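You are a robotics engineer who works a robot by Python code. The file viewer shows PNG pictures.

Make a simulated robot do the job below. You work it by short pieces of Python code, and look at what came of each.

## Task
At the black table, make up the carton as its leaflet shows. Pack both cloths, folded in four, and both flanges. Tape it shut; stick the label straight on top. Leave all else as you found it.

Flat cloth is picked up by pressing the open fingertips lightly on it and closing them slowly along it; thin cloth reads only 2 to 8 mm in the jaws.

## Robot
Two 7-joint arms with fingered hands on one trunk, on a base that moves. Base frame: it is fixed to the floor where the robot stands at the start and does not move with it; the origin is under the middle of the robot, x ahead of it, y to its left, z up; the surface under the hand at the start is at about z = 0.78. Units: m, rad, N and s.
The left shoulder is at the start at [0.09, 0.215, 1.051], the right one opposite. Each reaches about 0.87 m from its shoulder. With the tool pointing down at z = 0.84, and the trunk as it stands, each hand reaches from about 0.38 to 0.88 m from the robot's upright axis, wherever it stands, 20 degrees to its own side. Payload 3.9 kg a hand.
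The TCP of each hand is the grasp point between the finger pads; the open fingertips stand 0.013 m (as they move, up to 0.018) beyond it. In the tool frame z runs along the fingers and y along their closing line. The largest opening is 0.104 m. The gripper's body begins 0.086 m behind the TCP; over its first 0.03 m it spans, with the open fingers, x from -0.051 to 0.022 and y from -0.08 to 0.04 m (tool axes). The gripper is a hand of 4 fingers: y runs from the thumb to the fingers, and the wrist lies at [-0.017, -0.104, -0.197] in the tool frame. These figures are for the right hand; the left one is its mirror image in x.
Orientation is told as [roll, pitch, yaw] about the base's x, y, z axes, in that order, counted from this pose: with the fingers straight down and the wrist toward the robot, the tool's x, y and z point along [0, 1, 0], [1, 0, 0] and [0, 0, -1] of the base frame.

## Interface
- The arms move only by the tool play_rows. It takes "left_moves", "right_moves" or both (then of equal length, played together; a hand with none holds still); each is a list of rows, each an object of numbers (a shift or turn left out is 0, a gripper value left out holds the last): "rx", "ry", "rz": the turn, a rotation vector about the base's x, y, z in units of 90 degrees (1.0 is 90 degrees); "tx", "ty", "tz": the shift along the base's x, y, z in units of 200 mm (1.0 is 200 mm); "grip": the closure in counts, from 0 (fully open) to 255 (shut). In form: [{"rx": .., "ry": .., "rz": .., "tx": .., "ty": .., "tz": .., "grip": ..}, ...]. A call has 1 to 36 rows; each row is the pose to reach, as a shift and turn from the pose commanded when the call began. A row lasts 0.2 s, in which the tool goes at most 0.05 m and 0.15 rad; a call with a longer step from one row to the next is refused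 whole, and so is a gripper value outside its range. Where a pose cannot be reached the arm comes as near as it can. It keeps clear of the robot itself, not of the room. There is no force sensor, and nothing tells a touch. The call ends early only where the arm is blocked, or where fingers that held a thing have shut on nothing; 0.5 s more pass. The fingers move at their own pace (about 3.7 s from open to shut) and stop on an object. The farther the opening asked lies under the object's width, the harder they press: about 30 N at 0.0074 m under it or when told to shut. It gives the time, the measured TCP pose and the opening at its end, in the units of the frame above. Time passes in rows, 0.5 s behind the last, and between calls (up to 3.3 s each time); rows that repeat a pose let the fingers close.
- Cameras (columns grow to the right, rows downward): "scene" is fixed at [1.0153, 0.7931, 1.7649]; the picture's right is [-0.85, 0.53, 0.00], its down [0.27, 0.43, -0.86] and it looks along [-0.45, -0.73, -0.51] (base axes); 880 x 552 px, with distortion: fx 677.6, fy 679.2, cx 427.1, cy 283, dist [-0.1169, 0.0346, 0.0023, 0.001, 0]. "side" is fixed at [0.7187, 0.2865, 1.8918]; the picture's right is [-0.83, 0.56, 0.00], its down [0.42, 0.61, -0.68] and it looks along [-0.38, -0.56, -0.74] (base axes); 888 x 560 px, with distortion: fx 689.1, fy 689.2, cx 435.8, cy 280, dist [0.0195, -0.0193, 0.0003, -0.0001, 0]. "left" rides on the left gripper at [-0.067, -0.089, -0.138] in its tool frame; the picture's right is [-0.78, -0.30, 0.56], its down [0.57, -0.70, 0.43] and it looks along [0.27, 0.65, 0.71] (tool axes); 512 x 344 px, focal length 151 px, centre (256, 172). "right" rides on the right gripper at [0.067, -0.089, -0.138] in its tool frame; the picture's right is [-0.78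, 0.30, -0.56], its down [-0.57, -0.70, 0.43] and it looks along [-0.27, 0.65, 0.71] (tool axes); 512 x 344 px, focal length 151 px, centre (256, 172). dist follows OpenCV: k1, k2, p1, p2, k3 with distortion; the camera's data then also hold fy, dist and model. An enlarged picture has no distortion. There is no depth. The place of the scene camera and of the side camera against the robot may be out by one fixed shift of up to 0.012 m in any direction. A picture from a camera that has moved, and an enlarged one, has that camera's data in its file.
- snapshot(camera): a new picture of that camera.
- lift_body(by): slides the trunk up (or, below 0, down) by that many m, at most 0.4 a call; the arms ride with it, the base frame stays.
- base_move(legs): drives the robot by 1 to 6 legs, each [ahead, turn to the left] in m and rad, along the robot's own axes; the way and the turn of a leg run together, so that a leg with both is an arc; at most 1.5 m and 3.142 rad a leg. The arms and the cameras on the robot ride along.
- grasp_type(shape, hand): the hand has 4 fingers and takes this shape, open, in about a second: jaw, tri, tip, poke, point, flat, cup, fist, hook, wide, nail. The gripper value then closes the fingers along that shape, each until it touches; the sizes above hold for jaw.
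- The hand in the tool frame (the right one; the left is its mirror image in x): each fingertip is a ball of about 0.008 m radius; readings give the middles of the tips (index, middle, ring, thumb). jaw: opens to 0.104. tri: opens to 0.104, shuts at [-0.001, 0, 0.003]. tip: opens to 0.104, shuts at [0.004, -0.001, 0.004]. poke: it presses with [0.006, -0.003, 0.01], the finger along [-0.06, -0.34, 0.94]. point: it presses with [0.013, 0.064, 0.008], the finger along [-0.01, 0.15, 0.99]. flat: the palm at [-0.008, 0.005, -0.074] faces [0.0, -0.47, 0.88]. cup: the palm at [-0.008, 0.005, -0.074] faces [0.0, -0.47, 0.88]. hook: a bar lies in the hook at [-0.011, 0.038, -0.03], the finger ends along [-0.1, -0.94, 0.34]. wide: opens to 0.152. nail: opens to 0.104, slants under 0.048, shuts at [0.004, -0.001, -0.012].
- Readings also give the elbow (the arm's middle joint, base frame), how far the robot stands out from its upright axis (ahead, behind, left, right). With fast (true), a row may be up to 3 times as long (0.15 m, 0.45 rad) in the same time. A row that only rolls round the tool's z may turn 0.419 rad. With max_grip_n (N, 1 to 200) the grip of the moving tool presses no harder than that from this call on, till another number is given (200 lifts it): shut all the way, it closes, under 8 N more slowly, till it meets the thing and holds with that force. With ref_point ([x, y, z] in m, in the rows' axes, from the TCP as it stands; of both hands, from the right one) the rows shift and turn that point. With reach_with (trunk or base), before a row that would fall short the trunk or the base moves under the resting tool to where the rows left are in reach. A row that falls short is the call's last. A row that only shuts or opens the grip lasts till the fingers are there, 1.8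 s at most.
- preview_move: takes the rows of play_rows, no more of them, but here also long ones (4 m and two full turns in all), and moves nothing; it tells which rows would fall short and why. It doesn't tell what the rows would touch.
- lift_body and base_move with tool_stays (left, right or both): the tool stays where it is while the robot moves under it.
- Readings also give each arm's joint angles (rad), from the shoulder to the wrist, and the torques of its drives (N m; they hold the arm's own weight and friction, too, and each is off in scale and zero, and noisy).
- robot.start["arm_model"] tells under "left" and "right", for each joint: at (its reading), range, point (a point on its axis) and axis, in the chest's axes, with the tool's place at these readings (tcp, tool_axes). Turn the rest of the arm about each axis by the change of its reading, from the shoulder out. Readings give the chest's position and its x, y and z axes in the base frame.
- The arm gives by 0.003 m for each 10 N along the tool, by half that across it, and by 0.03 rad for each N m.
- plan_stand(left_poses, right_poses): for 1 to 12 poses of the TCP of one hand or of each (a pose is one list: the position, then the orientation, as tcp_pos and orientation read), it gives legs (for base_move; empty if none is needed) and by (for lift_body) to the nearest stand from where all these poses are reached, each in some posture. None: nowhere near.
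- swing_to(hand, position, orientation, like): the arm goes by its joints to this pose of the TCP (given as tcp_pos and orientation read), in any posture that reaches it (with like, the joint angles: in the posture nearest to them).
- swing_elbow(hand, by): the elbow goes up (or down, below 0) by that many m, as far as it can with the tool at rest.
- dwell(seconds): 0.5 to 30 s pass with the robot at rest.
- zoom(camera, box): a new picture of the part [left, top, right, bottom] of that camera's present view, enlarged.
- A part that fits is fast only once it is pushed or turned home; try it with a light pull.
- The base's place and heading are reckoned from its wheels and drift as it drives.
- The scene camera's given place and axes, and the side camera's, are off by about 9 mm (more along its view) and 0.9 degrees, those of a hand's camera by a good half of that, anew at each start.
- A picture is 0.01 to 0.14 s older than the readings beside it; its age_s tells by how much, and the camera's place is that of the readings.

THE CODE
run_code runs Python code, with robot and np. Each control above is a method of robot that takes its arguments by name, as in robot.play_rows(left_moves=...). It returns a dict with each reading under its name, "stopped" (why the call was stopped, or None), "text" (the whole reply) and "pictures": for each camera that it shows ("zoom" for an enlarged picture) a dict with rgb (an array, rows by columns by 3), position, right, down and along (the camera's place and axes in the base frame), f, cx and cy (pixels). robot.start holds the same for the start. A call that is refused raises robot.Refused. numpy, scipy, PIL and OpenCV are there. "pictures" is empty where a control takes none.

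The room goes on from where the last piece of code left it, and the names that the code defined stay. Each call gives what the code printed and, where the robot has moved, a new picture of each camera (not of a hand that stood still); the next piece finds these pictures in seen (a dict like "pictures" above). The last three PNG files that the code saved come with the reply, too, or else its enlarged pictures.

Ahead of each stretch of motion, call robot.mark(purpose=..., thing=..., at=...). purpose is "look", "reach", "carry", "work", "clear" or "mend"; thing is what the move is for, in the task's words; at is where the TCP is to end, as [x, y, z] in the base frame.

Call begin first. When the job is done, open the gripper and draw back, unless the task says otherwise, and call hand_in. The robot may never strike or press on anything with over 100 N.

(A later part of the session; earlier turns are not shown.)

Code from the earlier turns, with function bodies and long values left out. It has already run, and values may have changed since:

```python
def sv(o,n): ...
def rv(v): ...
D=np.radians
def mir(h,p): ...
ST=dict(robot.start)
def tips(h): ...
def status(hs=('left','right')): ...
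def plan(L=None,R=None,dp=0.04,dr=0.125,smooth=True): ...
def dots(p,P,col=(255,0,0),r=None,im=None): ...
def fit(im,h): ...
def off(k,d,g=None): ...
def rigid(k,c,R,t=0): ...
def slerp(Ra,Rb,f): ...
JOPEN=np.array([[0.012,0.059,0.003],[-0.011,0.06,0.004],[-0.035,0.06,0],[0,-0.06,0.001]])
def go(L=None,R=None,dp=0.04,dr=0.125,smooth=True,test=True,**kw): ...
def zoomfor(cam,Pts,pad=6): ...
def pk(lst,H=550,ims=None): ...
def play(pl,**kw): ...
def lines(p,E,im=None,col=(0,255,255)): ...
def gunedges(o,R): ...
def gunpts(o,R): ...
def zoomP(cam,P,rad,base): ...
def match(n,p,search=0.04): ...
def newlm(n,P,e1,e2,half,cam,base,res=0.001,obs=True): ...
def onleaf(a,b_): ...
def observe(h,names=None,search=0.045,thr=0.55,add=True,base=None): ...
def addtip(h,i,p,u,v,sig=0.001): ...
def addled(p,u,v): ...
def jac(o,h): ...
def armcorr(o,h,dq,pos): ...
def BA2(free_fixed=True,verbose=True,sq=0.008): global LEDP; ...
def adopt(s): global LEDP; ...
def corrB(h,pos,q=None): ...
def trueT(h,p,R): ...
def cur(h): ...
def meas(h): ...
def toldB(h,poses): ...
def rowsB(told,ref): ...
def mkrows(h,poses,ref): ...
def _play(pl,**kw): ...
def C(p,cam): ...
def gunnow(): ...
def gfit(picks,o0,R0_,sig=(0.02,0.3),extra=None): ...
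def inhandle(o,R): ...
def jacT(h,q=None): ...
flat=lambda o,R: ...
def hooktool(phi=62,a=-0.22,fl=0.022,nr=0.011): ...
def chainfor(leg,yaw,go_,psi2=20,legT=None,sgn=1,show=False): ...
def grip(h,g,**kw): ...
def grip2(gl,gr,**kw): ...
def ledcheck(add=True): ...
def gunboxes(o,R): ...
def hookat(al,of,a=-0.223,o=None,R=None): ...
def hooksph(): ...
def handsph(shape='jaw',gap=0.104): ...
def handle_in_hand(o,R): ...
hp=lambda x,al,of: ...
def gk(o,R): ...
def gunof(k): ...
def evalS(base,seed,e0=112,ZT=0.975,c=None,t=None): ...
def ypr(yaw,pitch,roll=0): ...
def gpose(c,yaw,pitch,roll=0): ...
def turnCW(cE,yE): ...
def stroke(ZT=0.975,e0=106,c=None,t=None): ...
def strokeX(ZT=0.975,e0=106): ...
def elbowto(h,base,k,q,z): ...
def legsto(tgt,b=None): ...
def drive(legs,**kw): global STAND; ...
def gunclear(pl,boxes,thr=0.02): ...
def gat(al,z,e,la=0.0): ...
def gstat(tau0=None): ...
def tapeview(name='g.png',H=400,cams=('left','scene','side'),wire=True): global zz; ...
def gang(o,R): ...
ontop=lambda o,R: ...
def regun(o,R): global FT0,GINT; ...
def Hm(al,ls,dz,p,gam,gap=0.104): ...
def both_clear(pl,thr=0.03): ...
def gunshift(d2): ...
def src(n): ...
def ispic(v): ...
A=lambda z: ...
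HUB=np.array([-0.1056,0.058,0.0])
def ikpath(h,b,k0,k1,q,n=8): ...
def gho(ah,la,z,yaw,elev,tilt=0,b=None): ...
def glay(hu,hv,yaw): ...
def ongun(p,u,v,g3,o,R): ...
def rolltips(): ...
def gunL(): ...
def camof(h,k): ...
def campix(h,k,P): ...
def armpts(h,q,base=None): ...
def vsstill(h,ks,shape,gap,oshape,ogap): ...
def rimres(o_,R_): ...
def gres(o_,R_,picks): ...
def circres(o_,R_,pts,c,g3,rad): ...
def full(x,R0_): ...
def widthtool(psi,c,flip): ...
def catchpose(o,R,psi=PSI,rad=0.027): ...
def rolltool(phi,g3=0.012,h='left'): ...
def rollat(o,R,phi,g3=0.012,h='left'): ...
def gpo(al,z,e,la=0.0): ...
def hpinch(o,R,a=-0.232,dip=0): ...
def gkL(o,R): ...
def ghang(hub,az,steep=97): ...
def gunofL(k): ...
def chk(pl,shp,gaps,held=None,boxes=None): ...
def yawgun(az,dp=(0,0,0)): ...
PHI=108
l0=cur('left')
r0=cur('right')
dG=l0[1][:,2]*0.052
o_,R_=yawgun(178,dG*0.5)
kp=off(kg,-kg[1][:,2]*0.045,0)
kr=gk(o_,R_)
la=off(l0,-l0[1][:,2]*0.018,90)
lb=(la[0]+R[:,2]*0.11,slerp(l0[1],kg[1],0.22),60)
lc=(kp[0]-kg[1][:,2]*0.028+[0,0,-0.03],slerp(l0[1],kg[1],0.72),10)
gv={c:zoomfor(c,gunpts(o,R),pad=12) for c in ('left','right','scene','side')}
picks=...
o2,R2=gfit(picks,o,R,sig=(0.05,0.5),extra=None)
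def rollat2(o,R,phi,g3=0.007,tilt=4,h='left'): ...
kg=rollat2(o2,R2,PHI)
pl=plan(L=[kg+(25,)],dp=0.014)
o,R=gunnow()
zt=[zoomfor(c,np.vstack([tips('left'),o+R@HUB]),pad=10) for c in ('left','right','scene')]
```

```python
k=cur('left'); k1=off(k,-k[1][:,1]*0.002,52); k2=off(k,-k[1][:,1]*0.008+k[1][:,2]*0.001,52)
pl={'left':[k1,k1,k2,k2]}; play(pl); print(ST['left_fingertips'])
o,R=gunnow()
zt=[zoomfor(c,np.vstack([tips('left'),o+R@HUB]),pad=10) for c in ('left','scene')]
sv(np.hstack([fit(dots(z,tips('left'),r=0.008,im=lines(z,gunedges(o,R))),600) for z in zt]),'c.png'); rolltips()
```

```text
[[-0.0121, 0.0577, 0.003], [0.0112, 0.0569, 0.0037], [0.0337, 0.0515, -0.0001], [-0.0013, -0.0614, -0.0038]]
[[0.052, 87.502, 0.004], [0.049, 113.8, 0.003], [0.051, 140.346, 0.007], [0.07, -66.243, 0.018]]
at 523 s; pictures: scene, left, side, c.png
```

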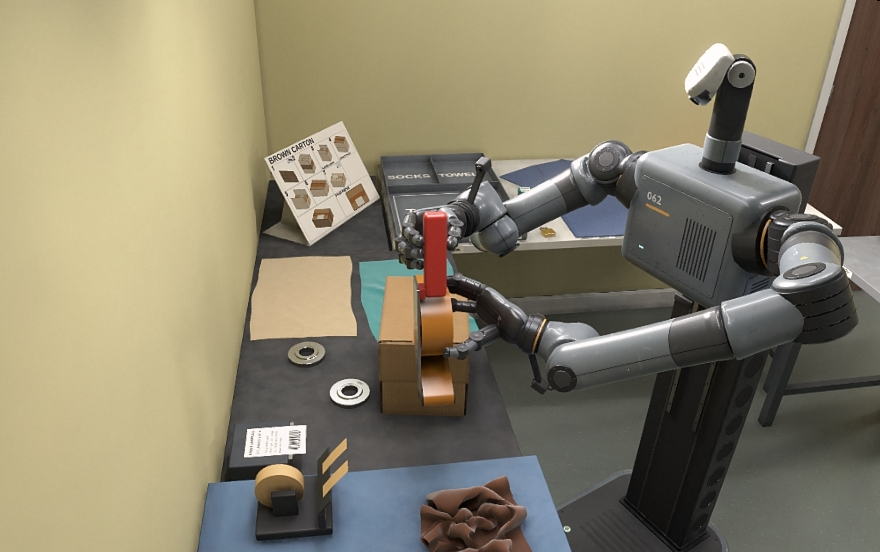

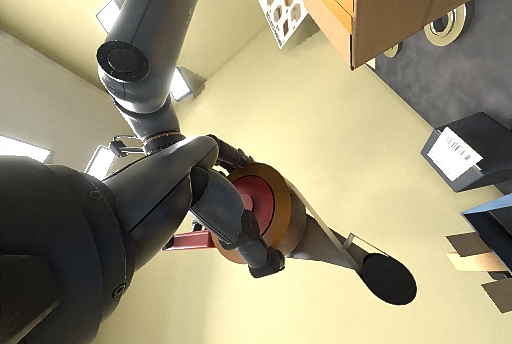

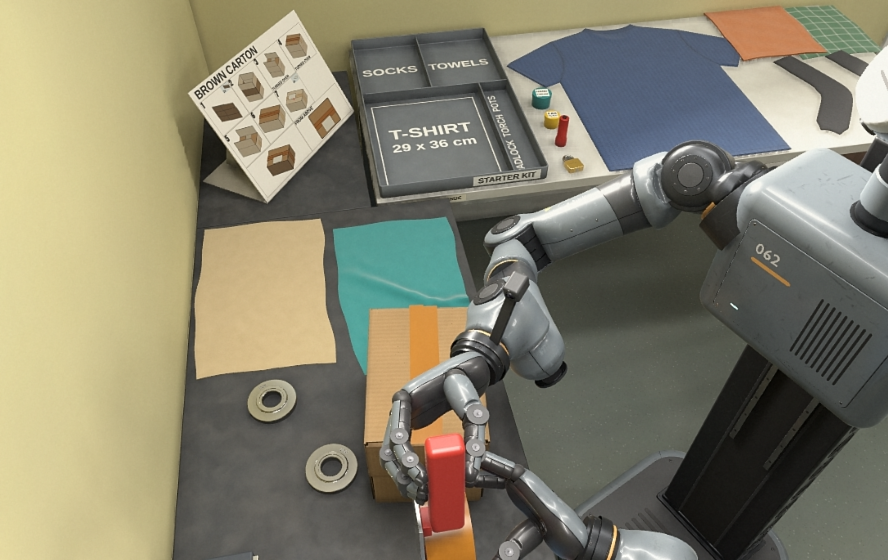

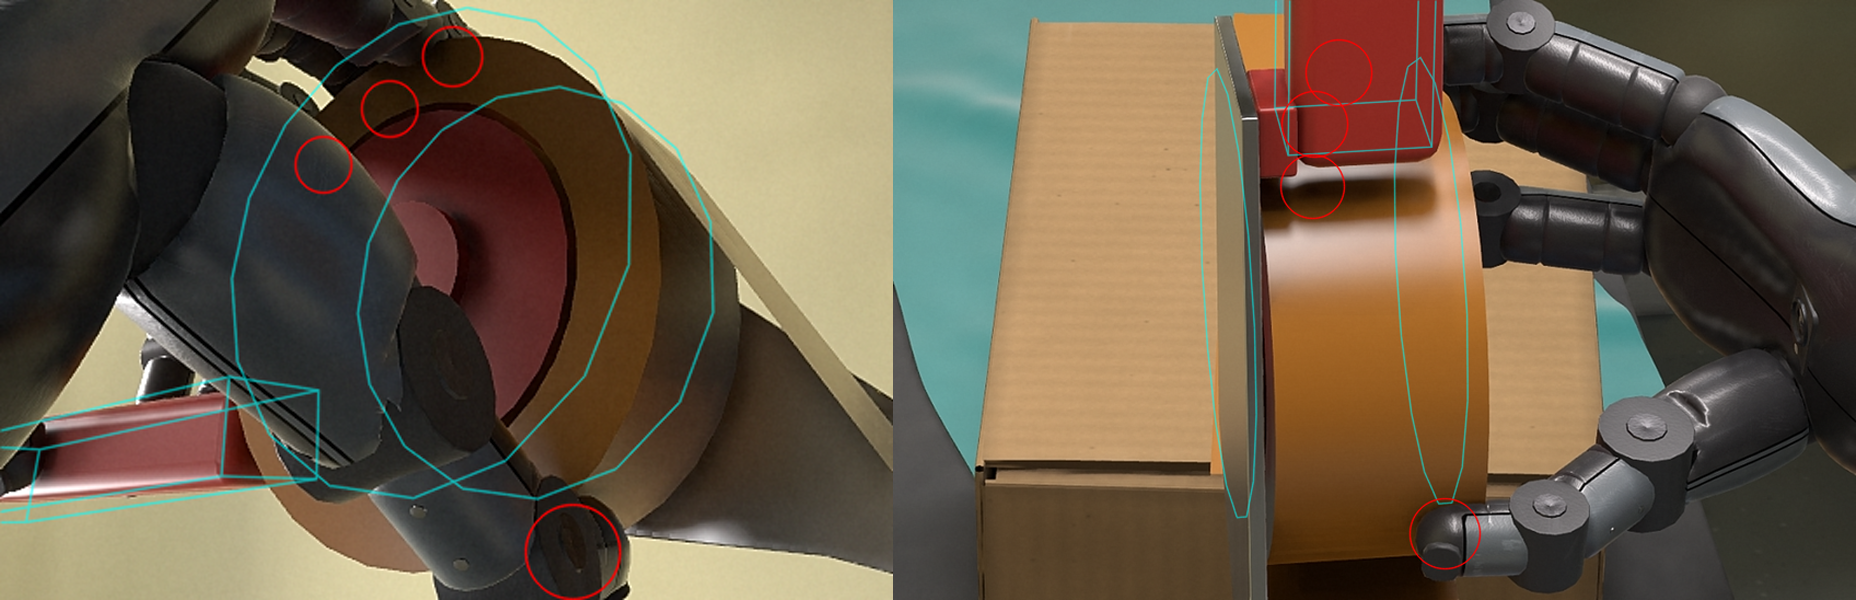

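```python
status()
o,R=gunnow(); gv={c:zoomfor(c,gunpts(o,R),pad=12) for c in ('left','right','scene','side')}
sv(np.hstack([fit(A(gv[c]),620) for c in ('scene','side')]),'b.png'); sv(np.hstack([fit(A(gv[c]),620) for c in ('left','right')]),'a.png')
```

```text
t 521.5 base [-0.123  0.035  0.411  1.251]
left tcp [0.4836 0.2529 1.1625] err [ 0.6 -0.4 -0.4] mm [ 0.  -0.1 -0.2] gap 0.1088 q [ 1.63  1.   -1.88  1.66 -1.52 -0.67  1.93] tau [17.45, 4.81, 8.44, -0.52, 1.11, -0.84, -0.22]
right tcp [0.4931 0.2683 1.3103] err [ 0.5  1.2 -0.1] mm [-0.1 -0.1  0.1] gap 0.0248 q [ 0.68  0.7  -0.53  1.99  0.11 -0.65  2.44] tau [16.97, 4.43, 10.38, 5.11, -1.23, 1.14, 0.01]
at 528 s; pictures: b.png, a.png
```

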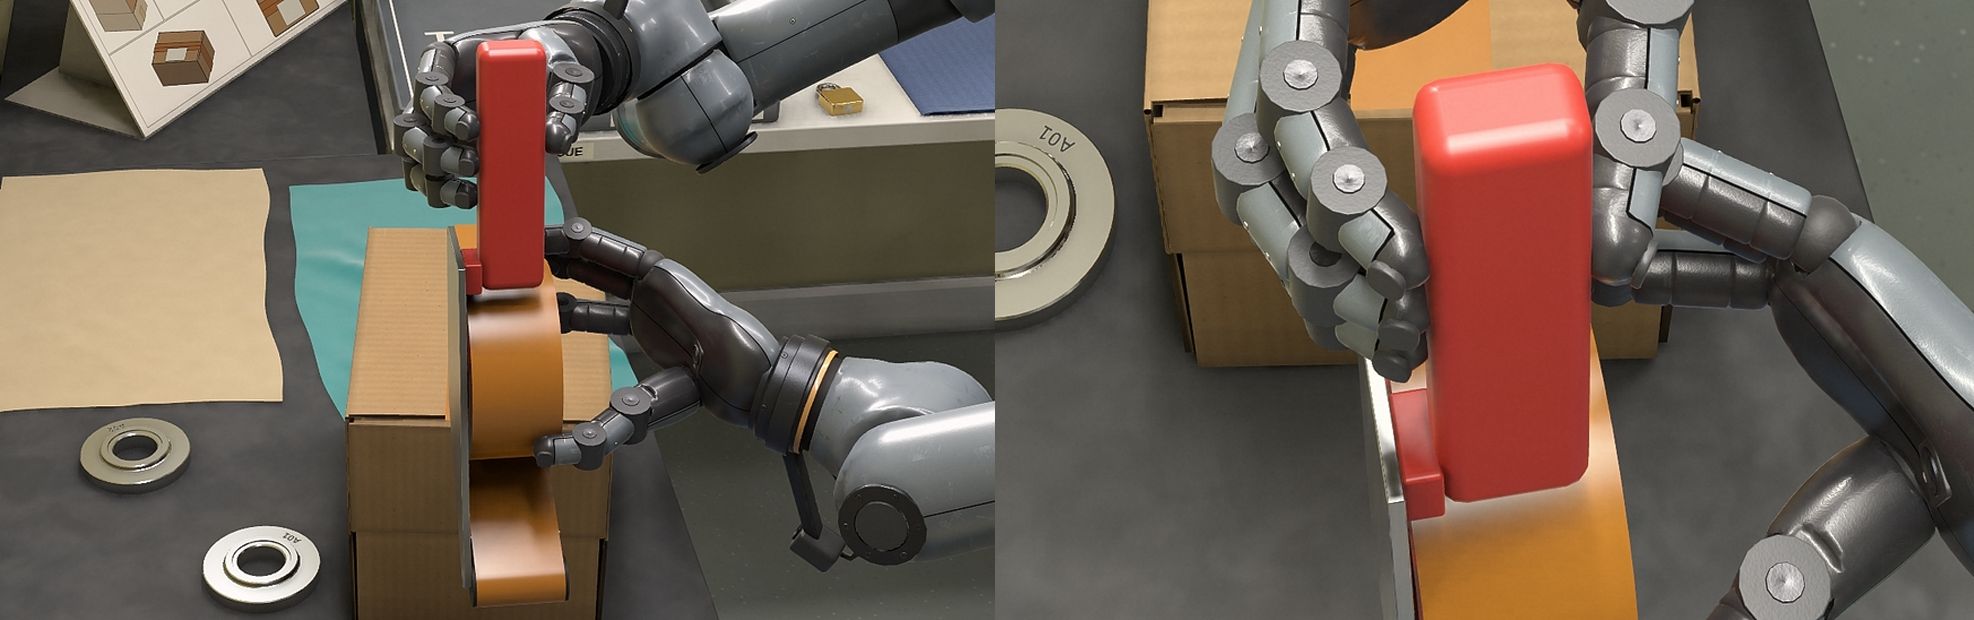

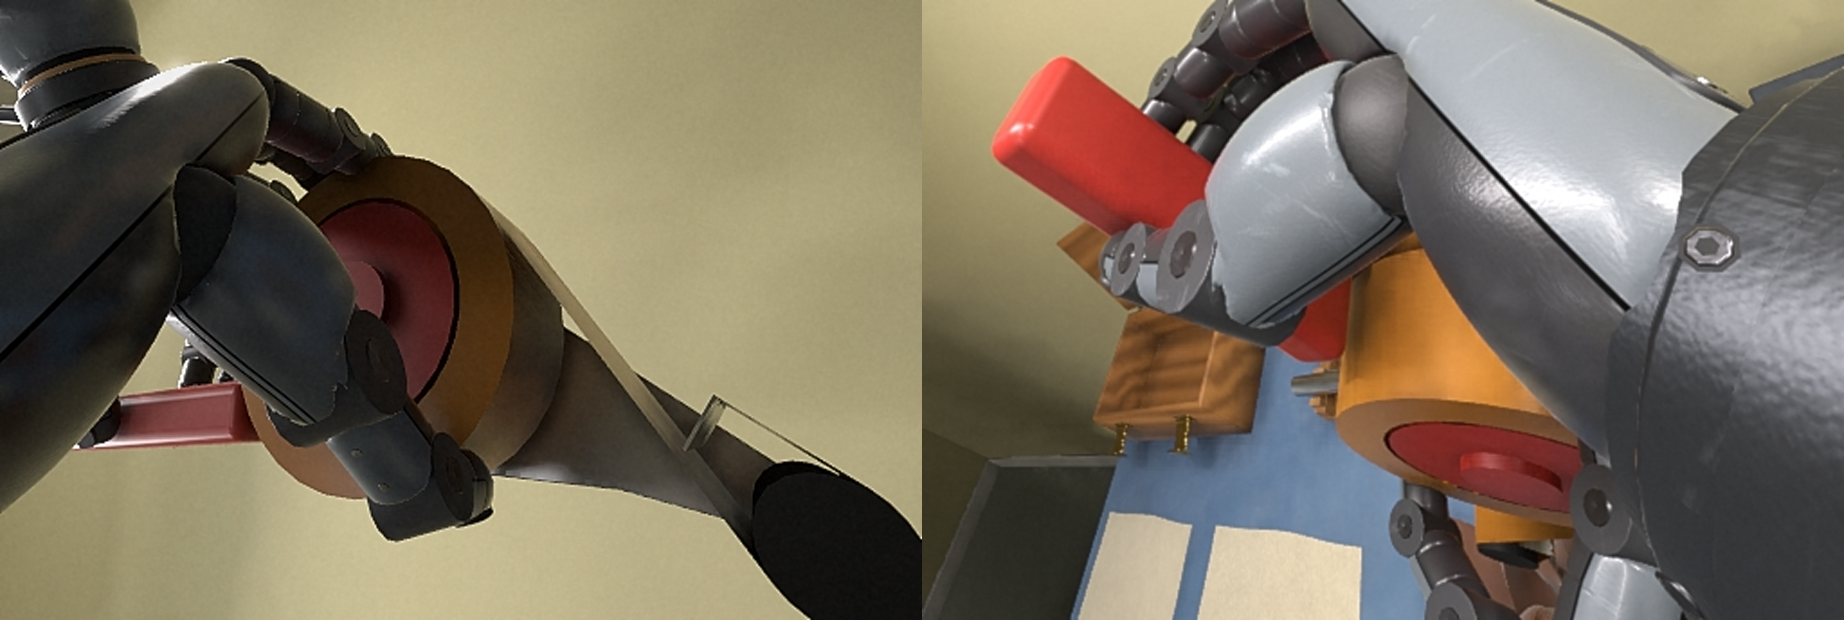

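```python
grip('left',150); status(); print(ST['left_fingertips'])
o,R=gunnow(); gv={c:zoomfor(c,gunpts(o,R),pad=12) for c in ('left','right','scene','side')}
sv(np.hstack([fit(A(gv[c]),620) for c in ('scene','side')]),'b.png'); sv(np.hstack([fit(A(gv[c]),620) for c in ('left','right')]),'a.png')
```

```text
t 531.6 base [-0.123  0.035  0.411  1.251]
left tcp [0.4832 0.2533 1.1613] err [ 0.2  0.2 -1.6] mm [ 0.1 -0.1  0.2] gap 0.0998 q [ 1.63  1.   -1.88  1.66 -1.51 -0.67  1.92] tau [17.4, 5.53, 9.84, -0.14, 1.13, -1.3, -0.28]
right tcp [0.4936 0.2684 1.3106] err [1.  1.3 0.2] mm [-0.  -0.5 -0.3] gap 0.0252 q [ 0.68  0.7  -0.53  1.99  0.1  -0.65  2.44] tau [15.97, 3.13, 9.26, 5.18, -0.97, 1.05, 0.15]
[[-0.0122, 0.0547, 0.0046], [0.0109, 0.0535, 0.0048], [0.0338, 0.0486, 0.0001], [0.0005, -0.0648, -0.0011]]
at 532 s; pictures: scene, left, side, b.png, a.png
```

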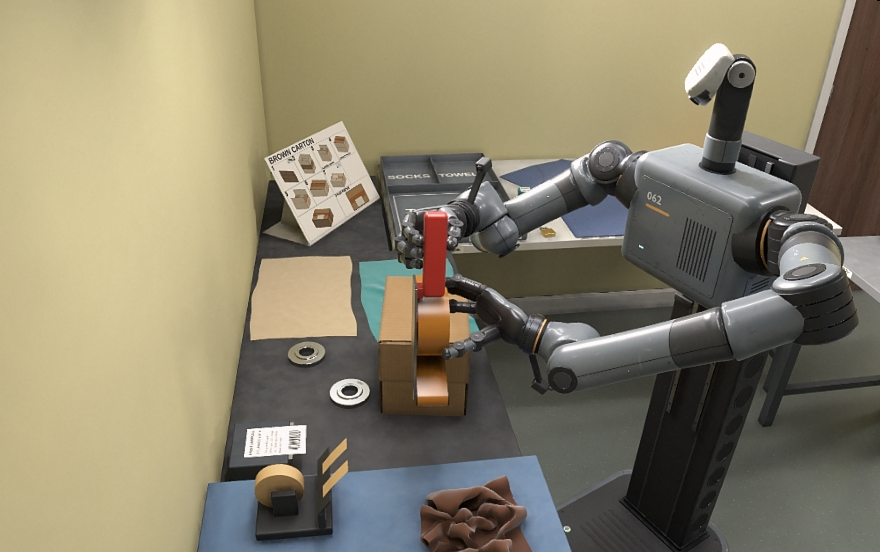

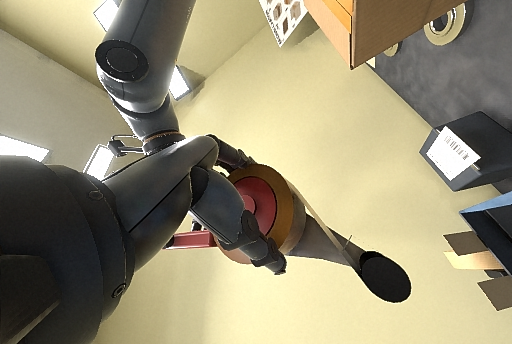

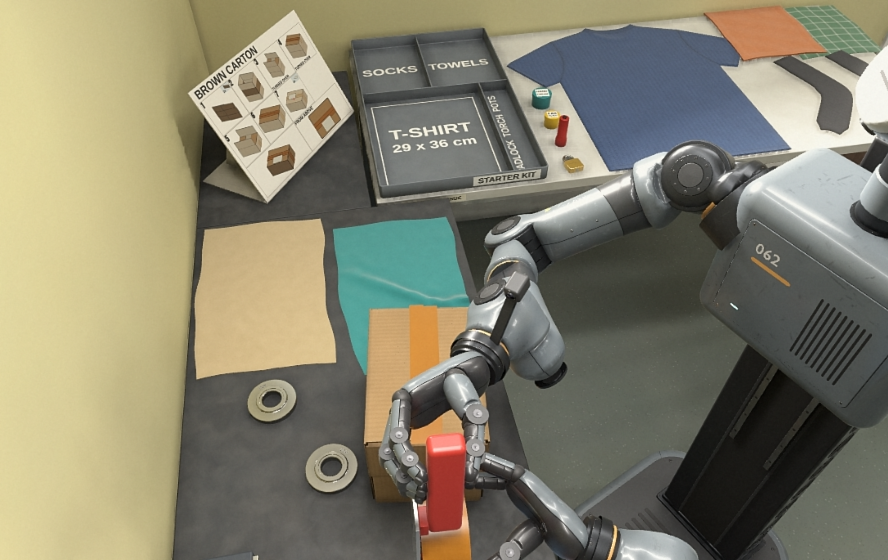

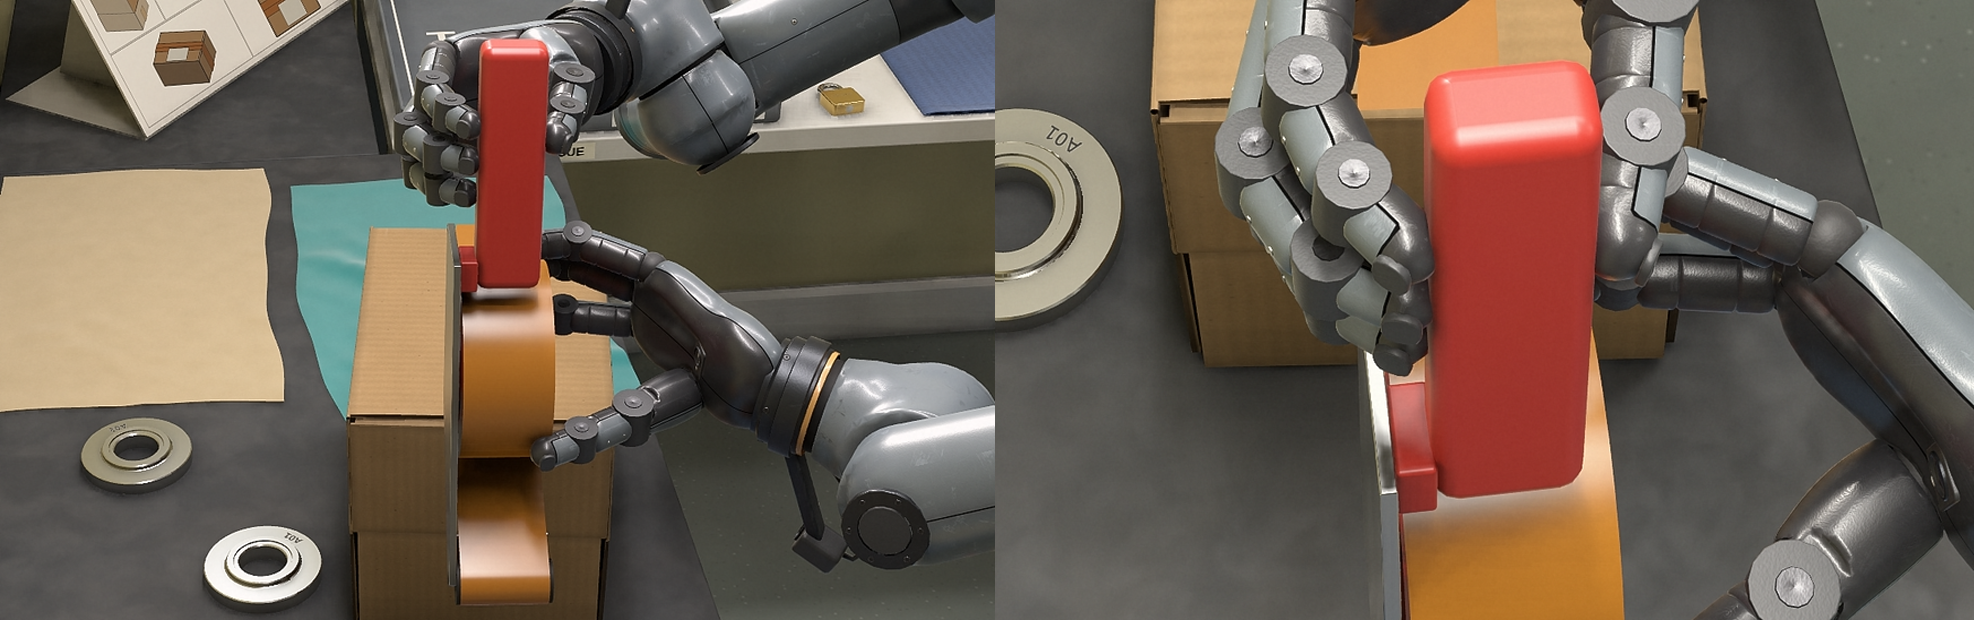

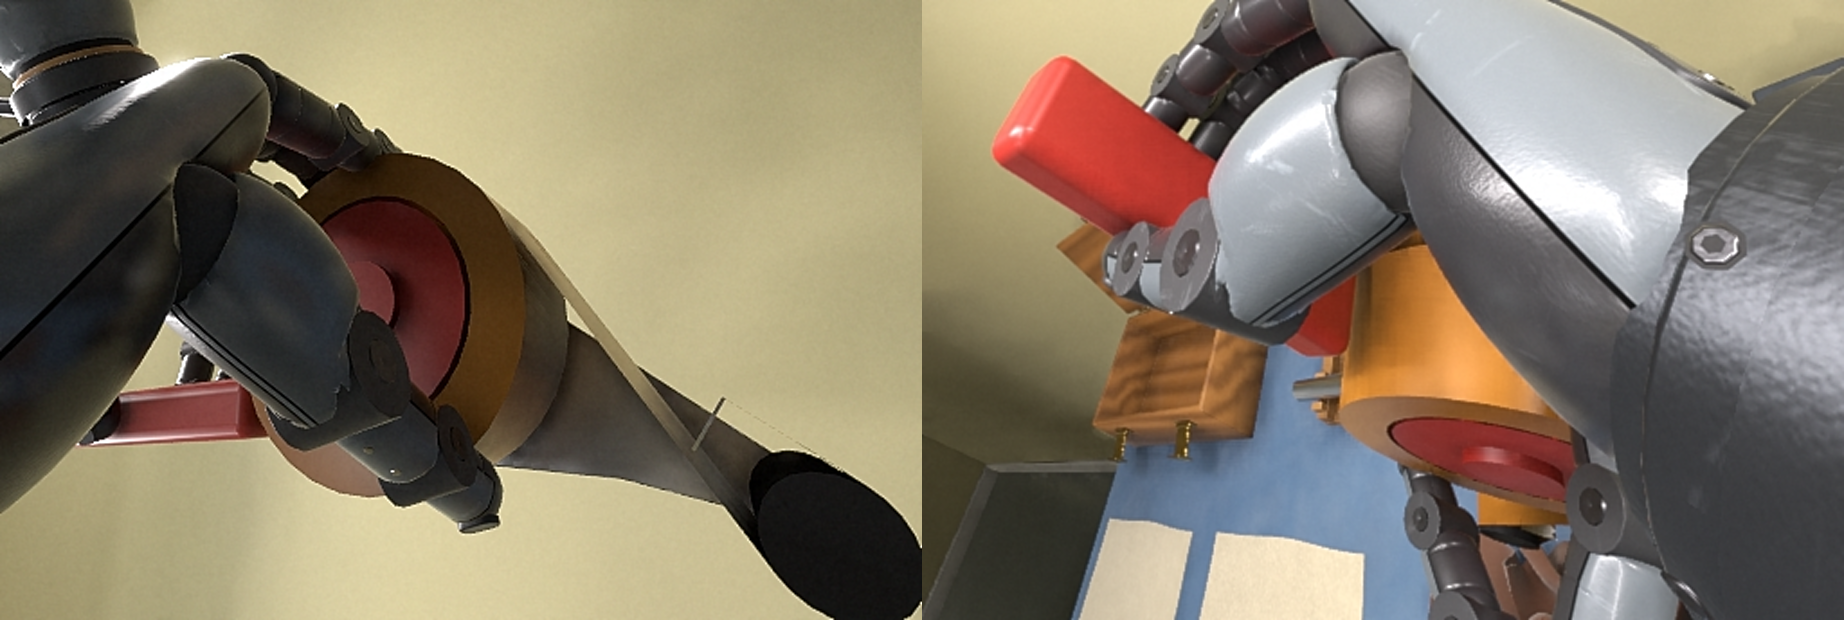

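```python
picks=pk([(513,48,'tail'),(1510,112,'tail'),(452,225,'pT'),(457,265,'pL'),(1387,491,'pL')],H=620,ims=[gv['scene'],gv['side']])+pk([(843,548,'rol'),(1030,107,'tail'),(1511,470,'hub')],H=620,ims=[gv['left'],gv['right']])
rimL=pk([(400,154,0),(520,280,0),(505,400,0),(340,495,0),(262,440,0)],H=620,ims=[gv['left']])
o2,R2=gfit(picks,o,R,sig=(0.05,0.5),extra=lambda o_,R_:circres(o_,R_,rimL,HUB,0.024,0.052)); regun(o2,R2); rolltips(); print(circres(o2,R2,rimL,HUB,0.024,0.052))
pL_,RL_=meas('left'); GINL=(RL_.T@(o2-pL_),RL_.T@R2); print('hub in tool',np.round(GINL[0]+GINL[1]@HUB,4),'g3',np.round(GINL[1][:,2],3))
sv(np.hstack([fit(lines(gv[c],gunedges(o2,R2)),620) for c in ('left','scene')]),'a.png')
```

```text
res [ 0.6  1.1  0.4  0.6 -4.9 -0.4 -0.6 -0.8 -0.6 -0.1 -1.   1.3  0.6  1.5  0.5  3. ]
[[0.062, 92.128, -0.0], [0.057, 114.119, -0.001], [0.058, 137.5, 0.004], [0.06, -59.593, 0.023]]
[1.9927 1.0221 1.355  0.8873 2.5339]
hub in tool [ 0.0091 -0.0027  0.0125] g3 [-0.008 -0.148 -0.989]
at 532 s; pictures: a.png
```

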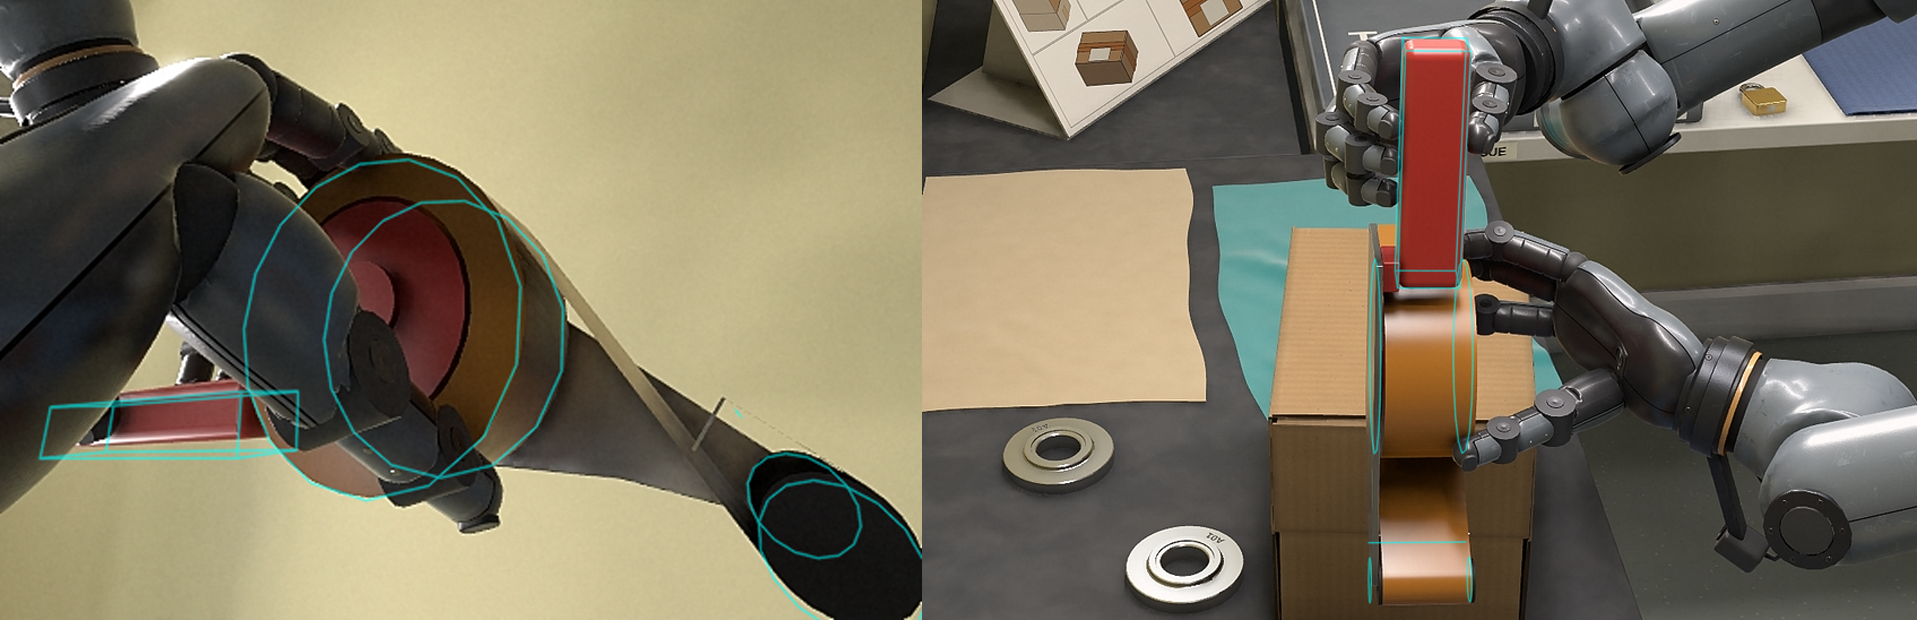

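```python
grip('left',22)
o,R=gunnow(); gv={c:zoomfor(c,gunpts(o,R),pad=12) for c in ('left','right','scene','side')}
sv(np.hstack([fit(lines(gv[c],gunedges(o,R)),620) for c in ('scene','side')]),'b.png'); sv(np.hstack([fit(lines(gv[c],gunedges(o,R)),620) for c in ('left','right')]),'a.png'); print(ST['left_fingertips'])
```

```text
[[-0.0139, 0.0769, -0.0092], [0.0104, 0.0774, -0.007], [0.0374, 0.077, -0.0112], [0.0002, -0.0792, -0.0099]]
at 533 s; pictures: scene, left, side, b.png, a.png
```

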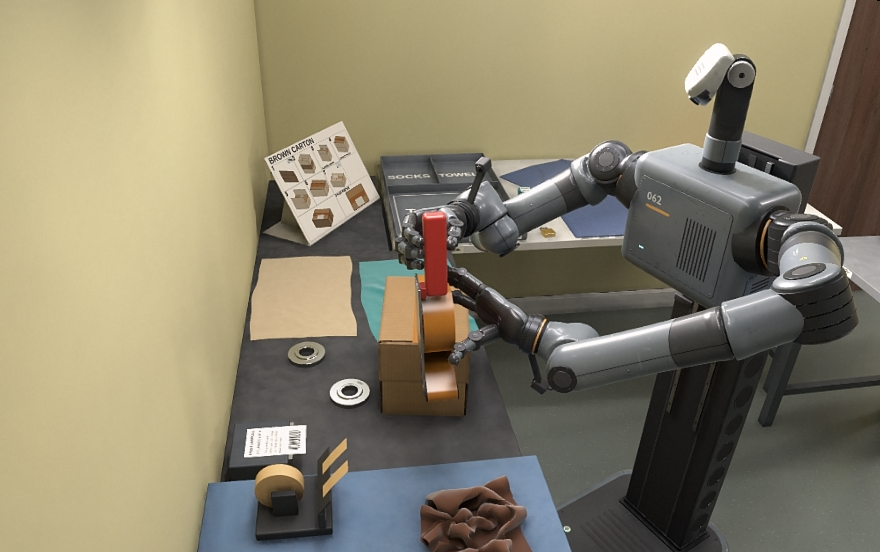

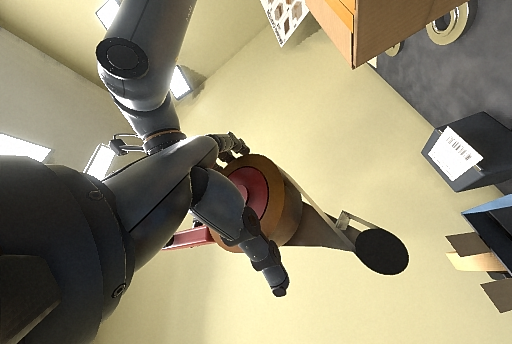

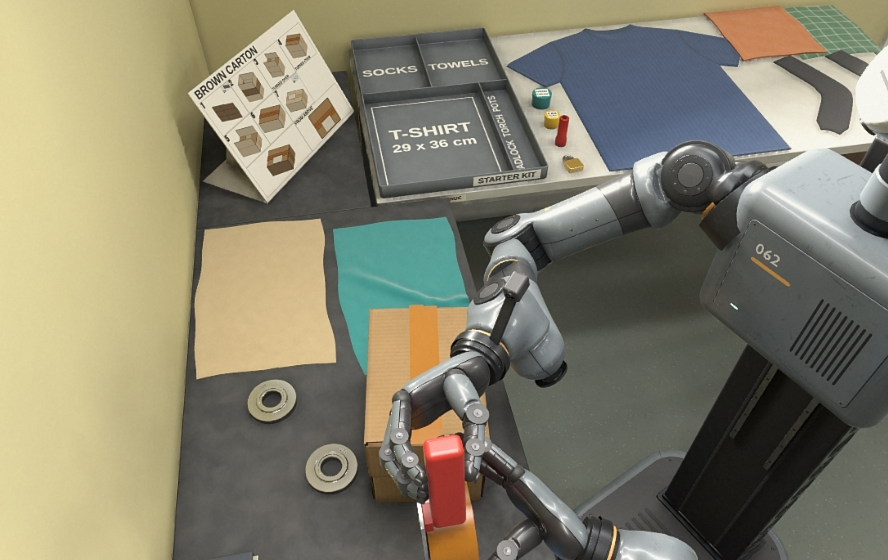

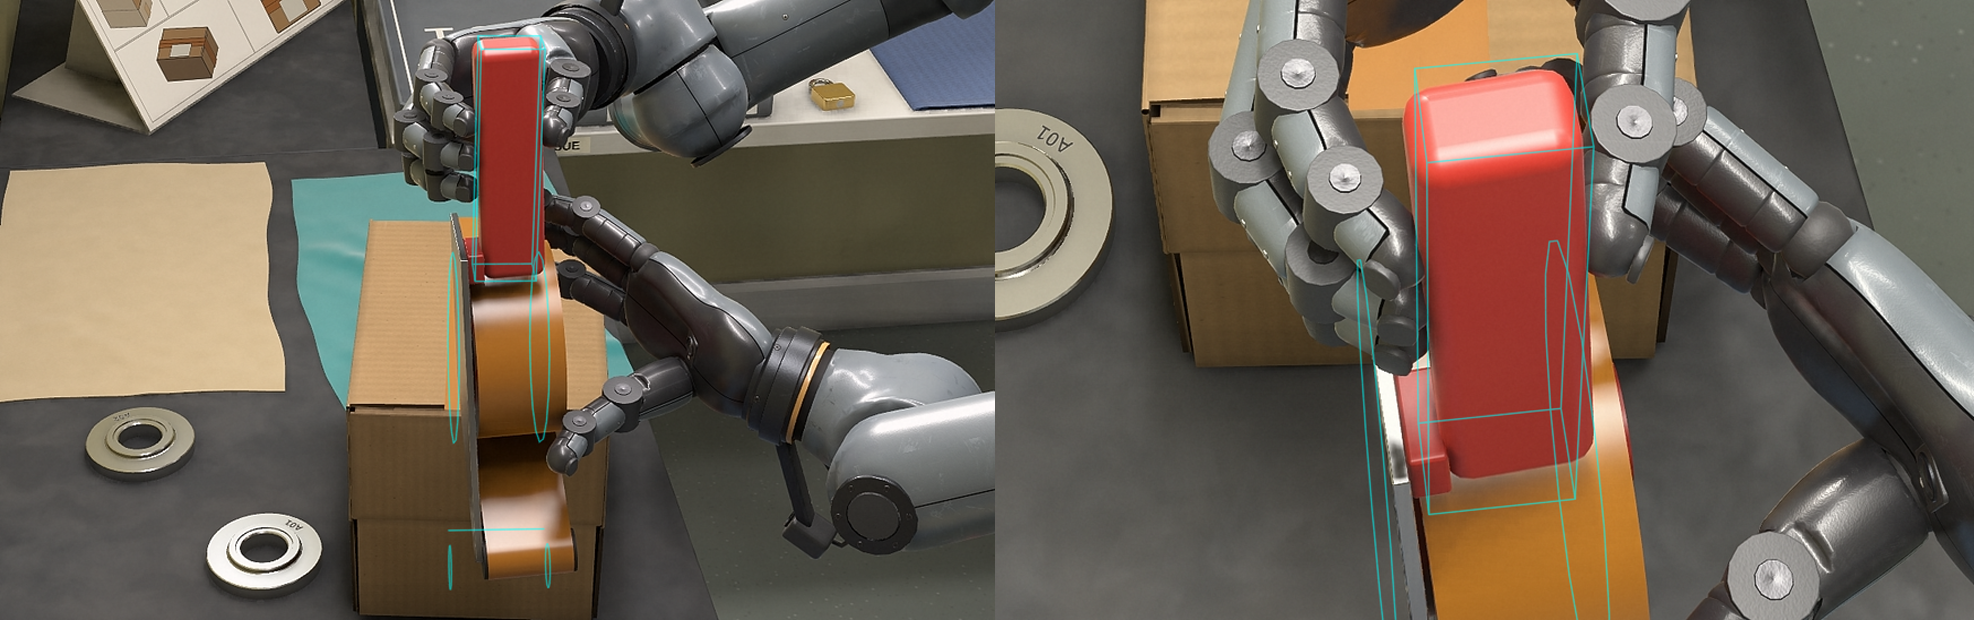

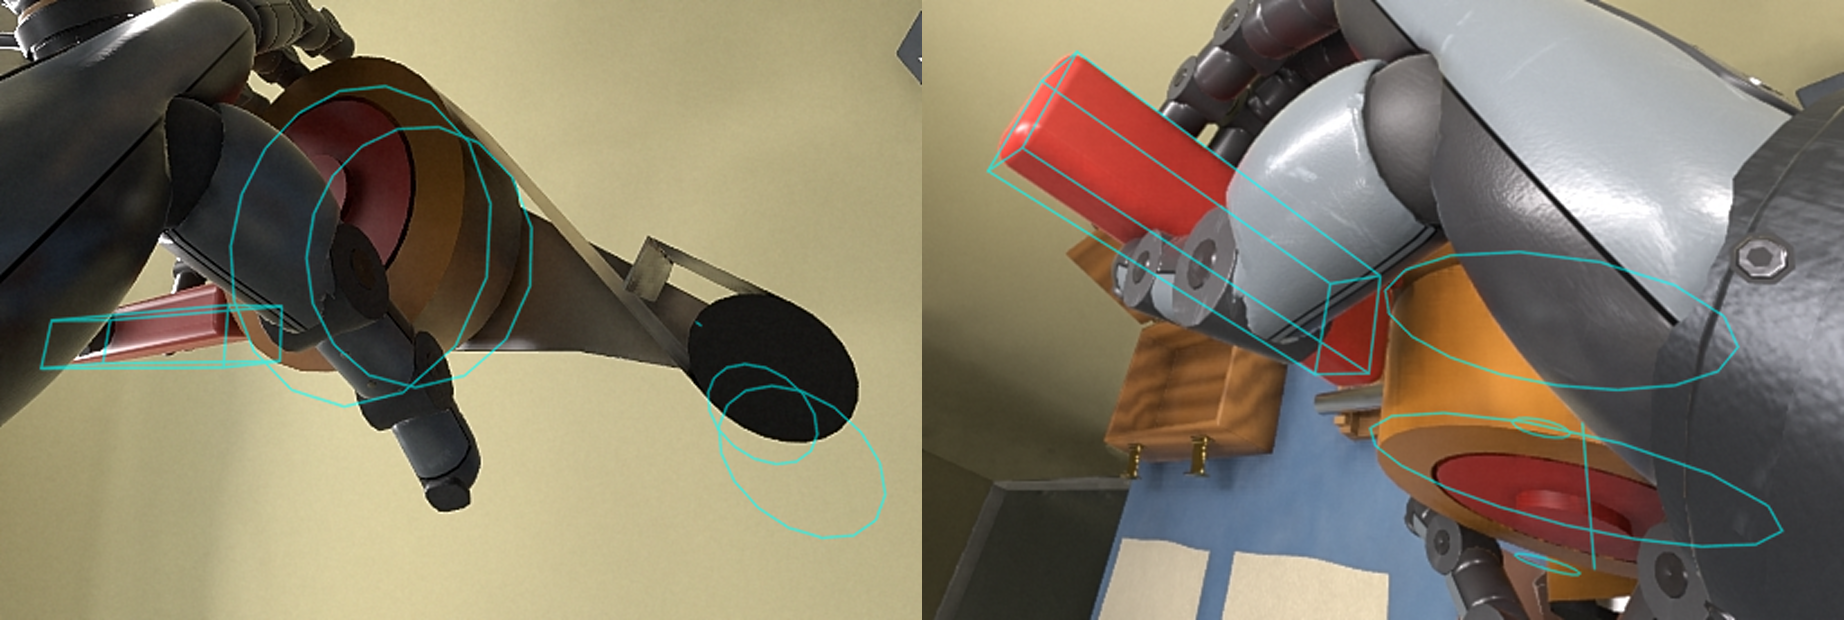

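```python
picks=pk([(506,46,'tail'),(1493,120,'tail'),(454,213,'pT'),(464,260,'pL'),(1401,484,'pL')],H=620,ims=[gv['scene'],gv['side']])+pk([(773,367,'rol'),(1040,103,'tail'),(1573,520,'hub')],H=620,ims=[gv['left'],gv['right']])
rimL=pk([(365,56,0),(440,105,0),(464,200,0),(440,280,0),(300,369,0)],H=620,ims=[gv['left']])
o2,R2=gfit(picks,o,R,sig=(0.05,0.5),extra=lambda o_,R_:circres(o_,R_,rimL,HUB,0.024,0.052)); regun(o2,R2); rolltips()
kg=rollat2(o2,R2,PHI,0.006,-5); kg=off(kg,kg[1][:,1]*0.0015); print(np.round((mir('left',JOPEN)@kg[1].T+kg[0]-o2)@R2-HUB,4), np.round((kg[0]-cur('left')[0])@kg[1],4))
pl=plan(L=[kg+(30,)],dp=0.008,dr=0.05); vsstill('left',pl['left'],'jaw',0.135,'jaw',0.03)
pl['left']+=[kg+(48,),kg+(48,)]
play(pl); rolltips(); print(ST['left_fingertips'])
o,R=gunnow()
zt=[zoomfor(c,np.vstack([tips('left'),o+R@HUB]),pad=10) for c in ('left','scene')]
sv(np.hstack([fit(dots(z,tips('left'),r=0.008,im=lines(z,gunedges(o,R))),600) for z in zt]),'c.png')
```

```text
res [ 0.6  1.2 -0.   0.8 -5.   0.9 -0.7 -1.6 -0.9 -1.4 -1.1  1.6  0.4  2.9  0.7  1.5]
[[0.075, 94.118, 0.007], [0.073, 112.898, 0.005], [0.079, 132.63, 0.01], [0.083, -66.269, 0.02]]
[[-0.0025  0.0626  0.0113]
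 [-0.0247  0.0565  0.0104]
 [-0.0474  0.0487  0.0143]
 [ 0.0228 -0.054   0.0029]] [ 0.0009  0.0058 -0.0038]
[35, 36, 37, 37, 37]
[[0.072, 92.066, 0.018], [0.071, 111.607, 0.016], [0.076, 131.204, 0.02], [0.068, -66.689, 0.006]]
[[-0.0136, 0.0688, -0.0033], [0.0106, 0.0703, -0.0016], [0.0362, 0.0699, -0.0054], [-0.0004, -0.0688, -0.0038]]
at 536 s; pictures: scene, left, side, c.png
```

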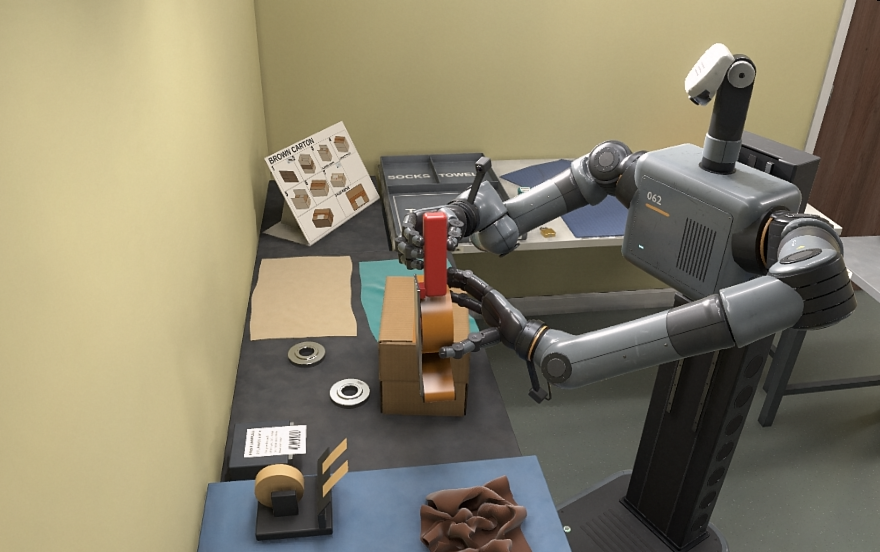

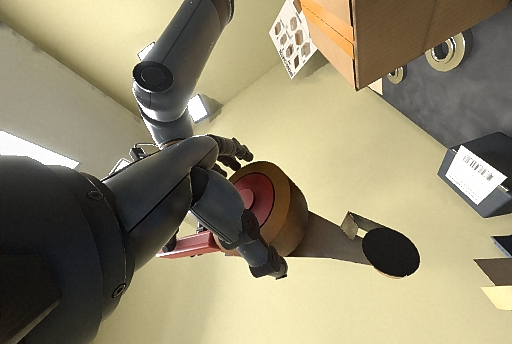

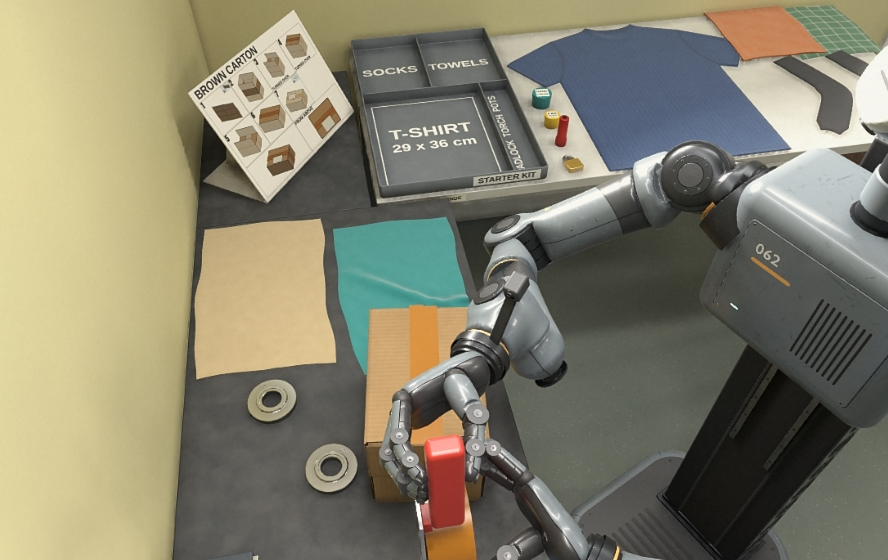

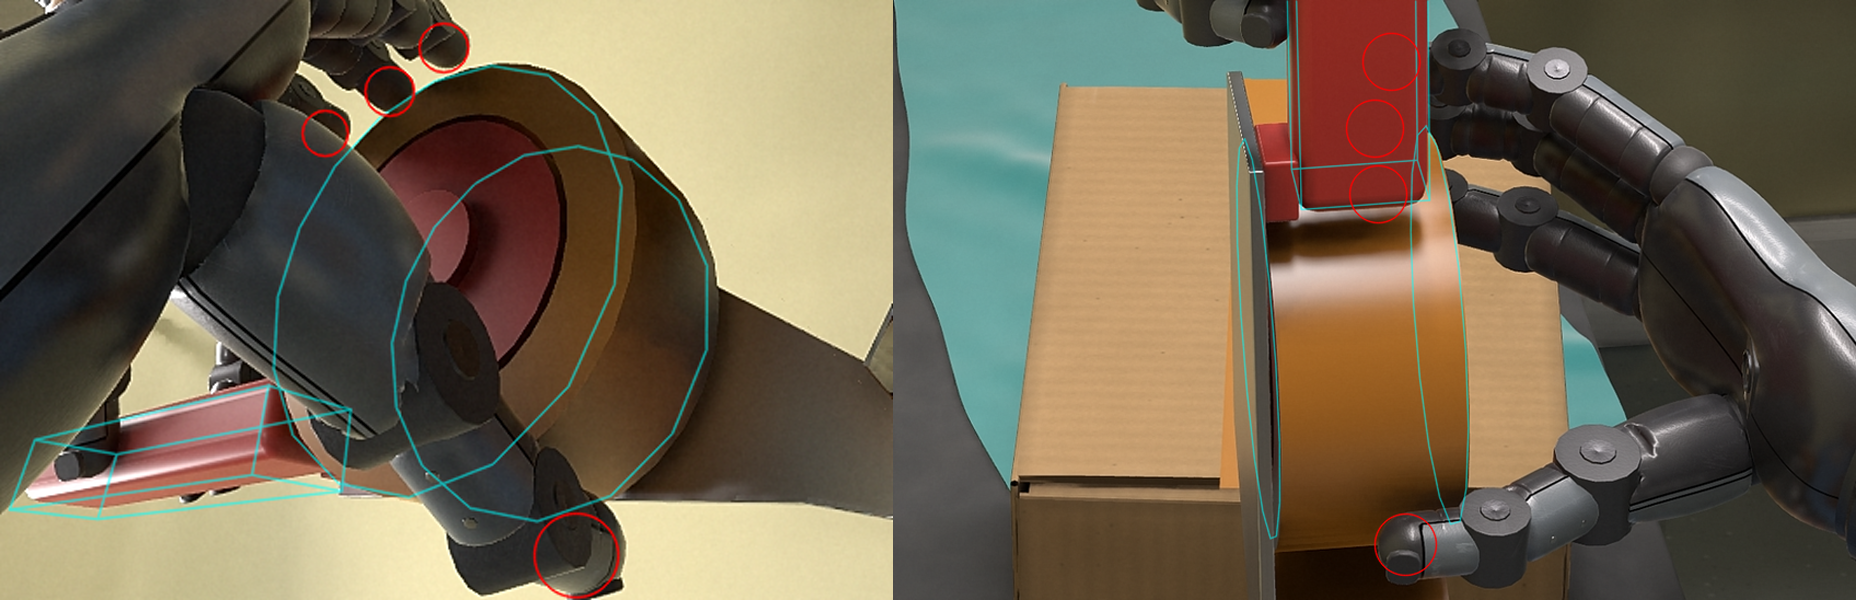

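```python
k=cur('left'); play({'left':[k+(60,),k+(68,),k+(72,)]}); print(ST['left_fingertips'])
grip('left',150,max_grip_n=20); status(); print(ST['left_fingertips']); rolltips()
o,R=gunnow(); gv={c:zoomfor(c,gunpts(o,R),pad=12) for c in ('left','right','scene','side')}
sv(np.hstack([fit(A(gv[c]),620) for c in ('scene','side')]),'b.png'); sv(np.hstack([fit(A(gv[c]),620) for c in ('left','right')]),'a.png')
zt=[zoomfor(c,np.vstack([tips('left'),o+R@HUB]),pad=10) for c in ('left','scene')]
sv(np.hstack([fit(dots(z,tips('left'),r=0.008,im=lines(z,gunedges(o,R))),600) for z in zt]),'c.png')
```

```text
[[-0.012, 0.0605, 0.0015], [0.0108, 0.0622, 0.001], [0.035, 0.0598, -0.0007], [-0.0007, -0.0552, 0.0014]]
t 539.3 base [-0.123  0.035  0.411  1.251]
left tcp [0.4787 0.2482 1.1645] err [ 0.   0.  -0.5] mm [ 0.1  0.1 -0. ] gap 0.0973 q [ 1.71  0.98 -1.95  1.58 -1.8  -0.74  2.25] tau [20.84, 5.78, 11.02, -1.17, 1.43, -1.54, -0.32]
right tcp [0.4929 0.2681 1.3108] err [0.3 1.  0.4] mm [-0.3 -0.3  0.1] gap 0.0255 q [ 0.68  0.7  -0.54  1.99  0.12 -0.65  2.43] tau [15.14, 4.22, 7.78, 3.97, -0.66, 0.64, 0.0]
[[-0.0123, 0.0599, 0.0024], [0.0114, 0.0605, 0.0021], [0.0342, 0.0543, -0.0004], [-0.0006, -0.058, 0.0018]]
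[[0.064, 90.372, 0.012], [0.062, 112.102, 0.013], [0.061, 134.333, 0.014], [0.057, -64.525, 0.003]]
at 539 s; pictures: scene, left, side, b.png, a.png, c.png
```

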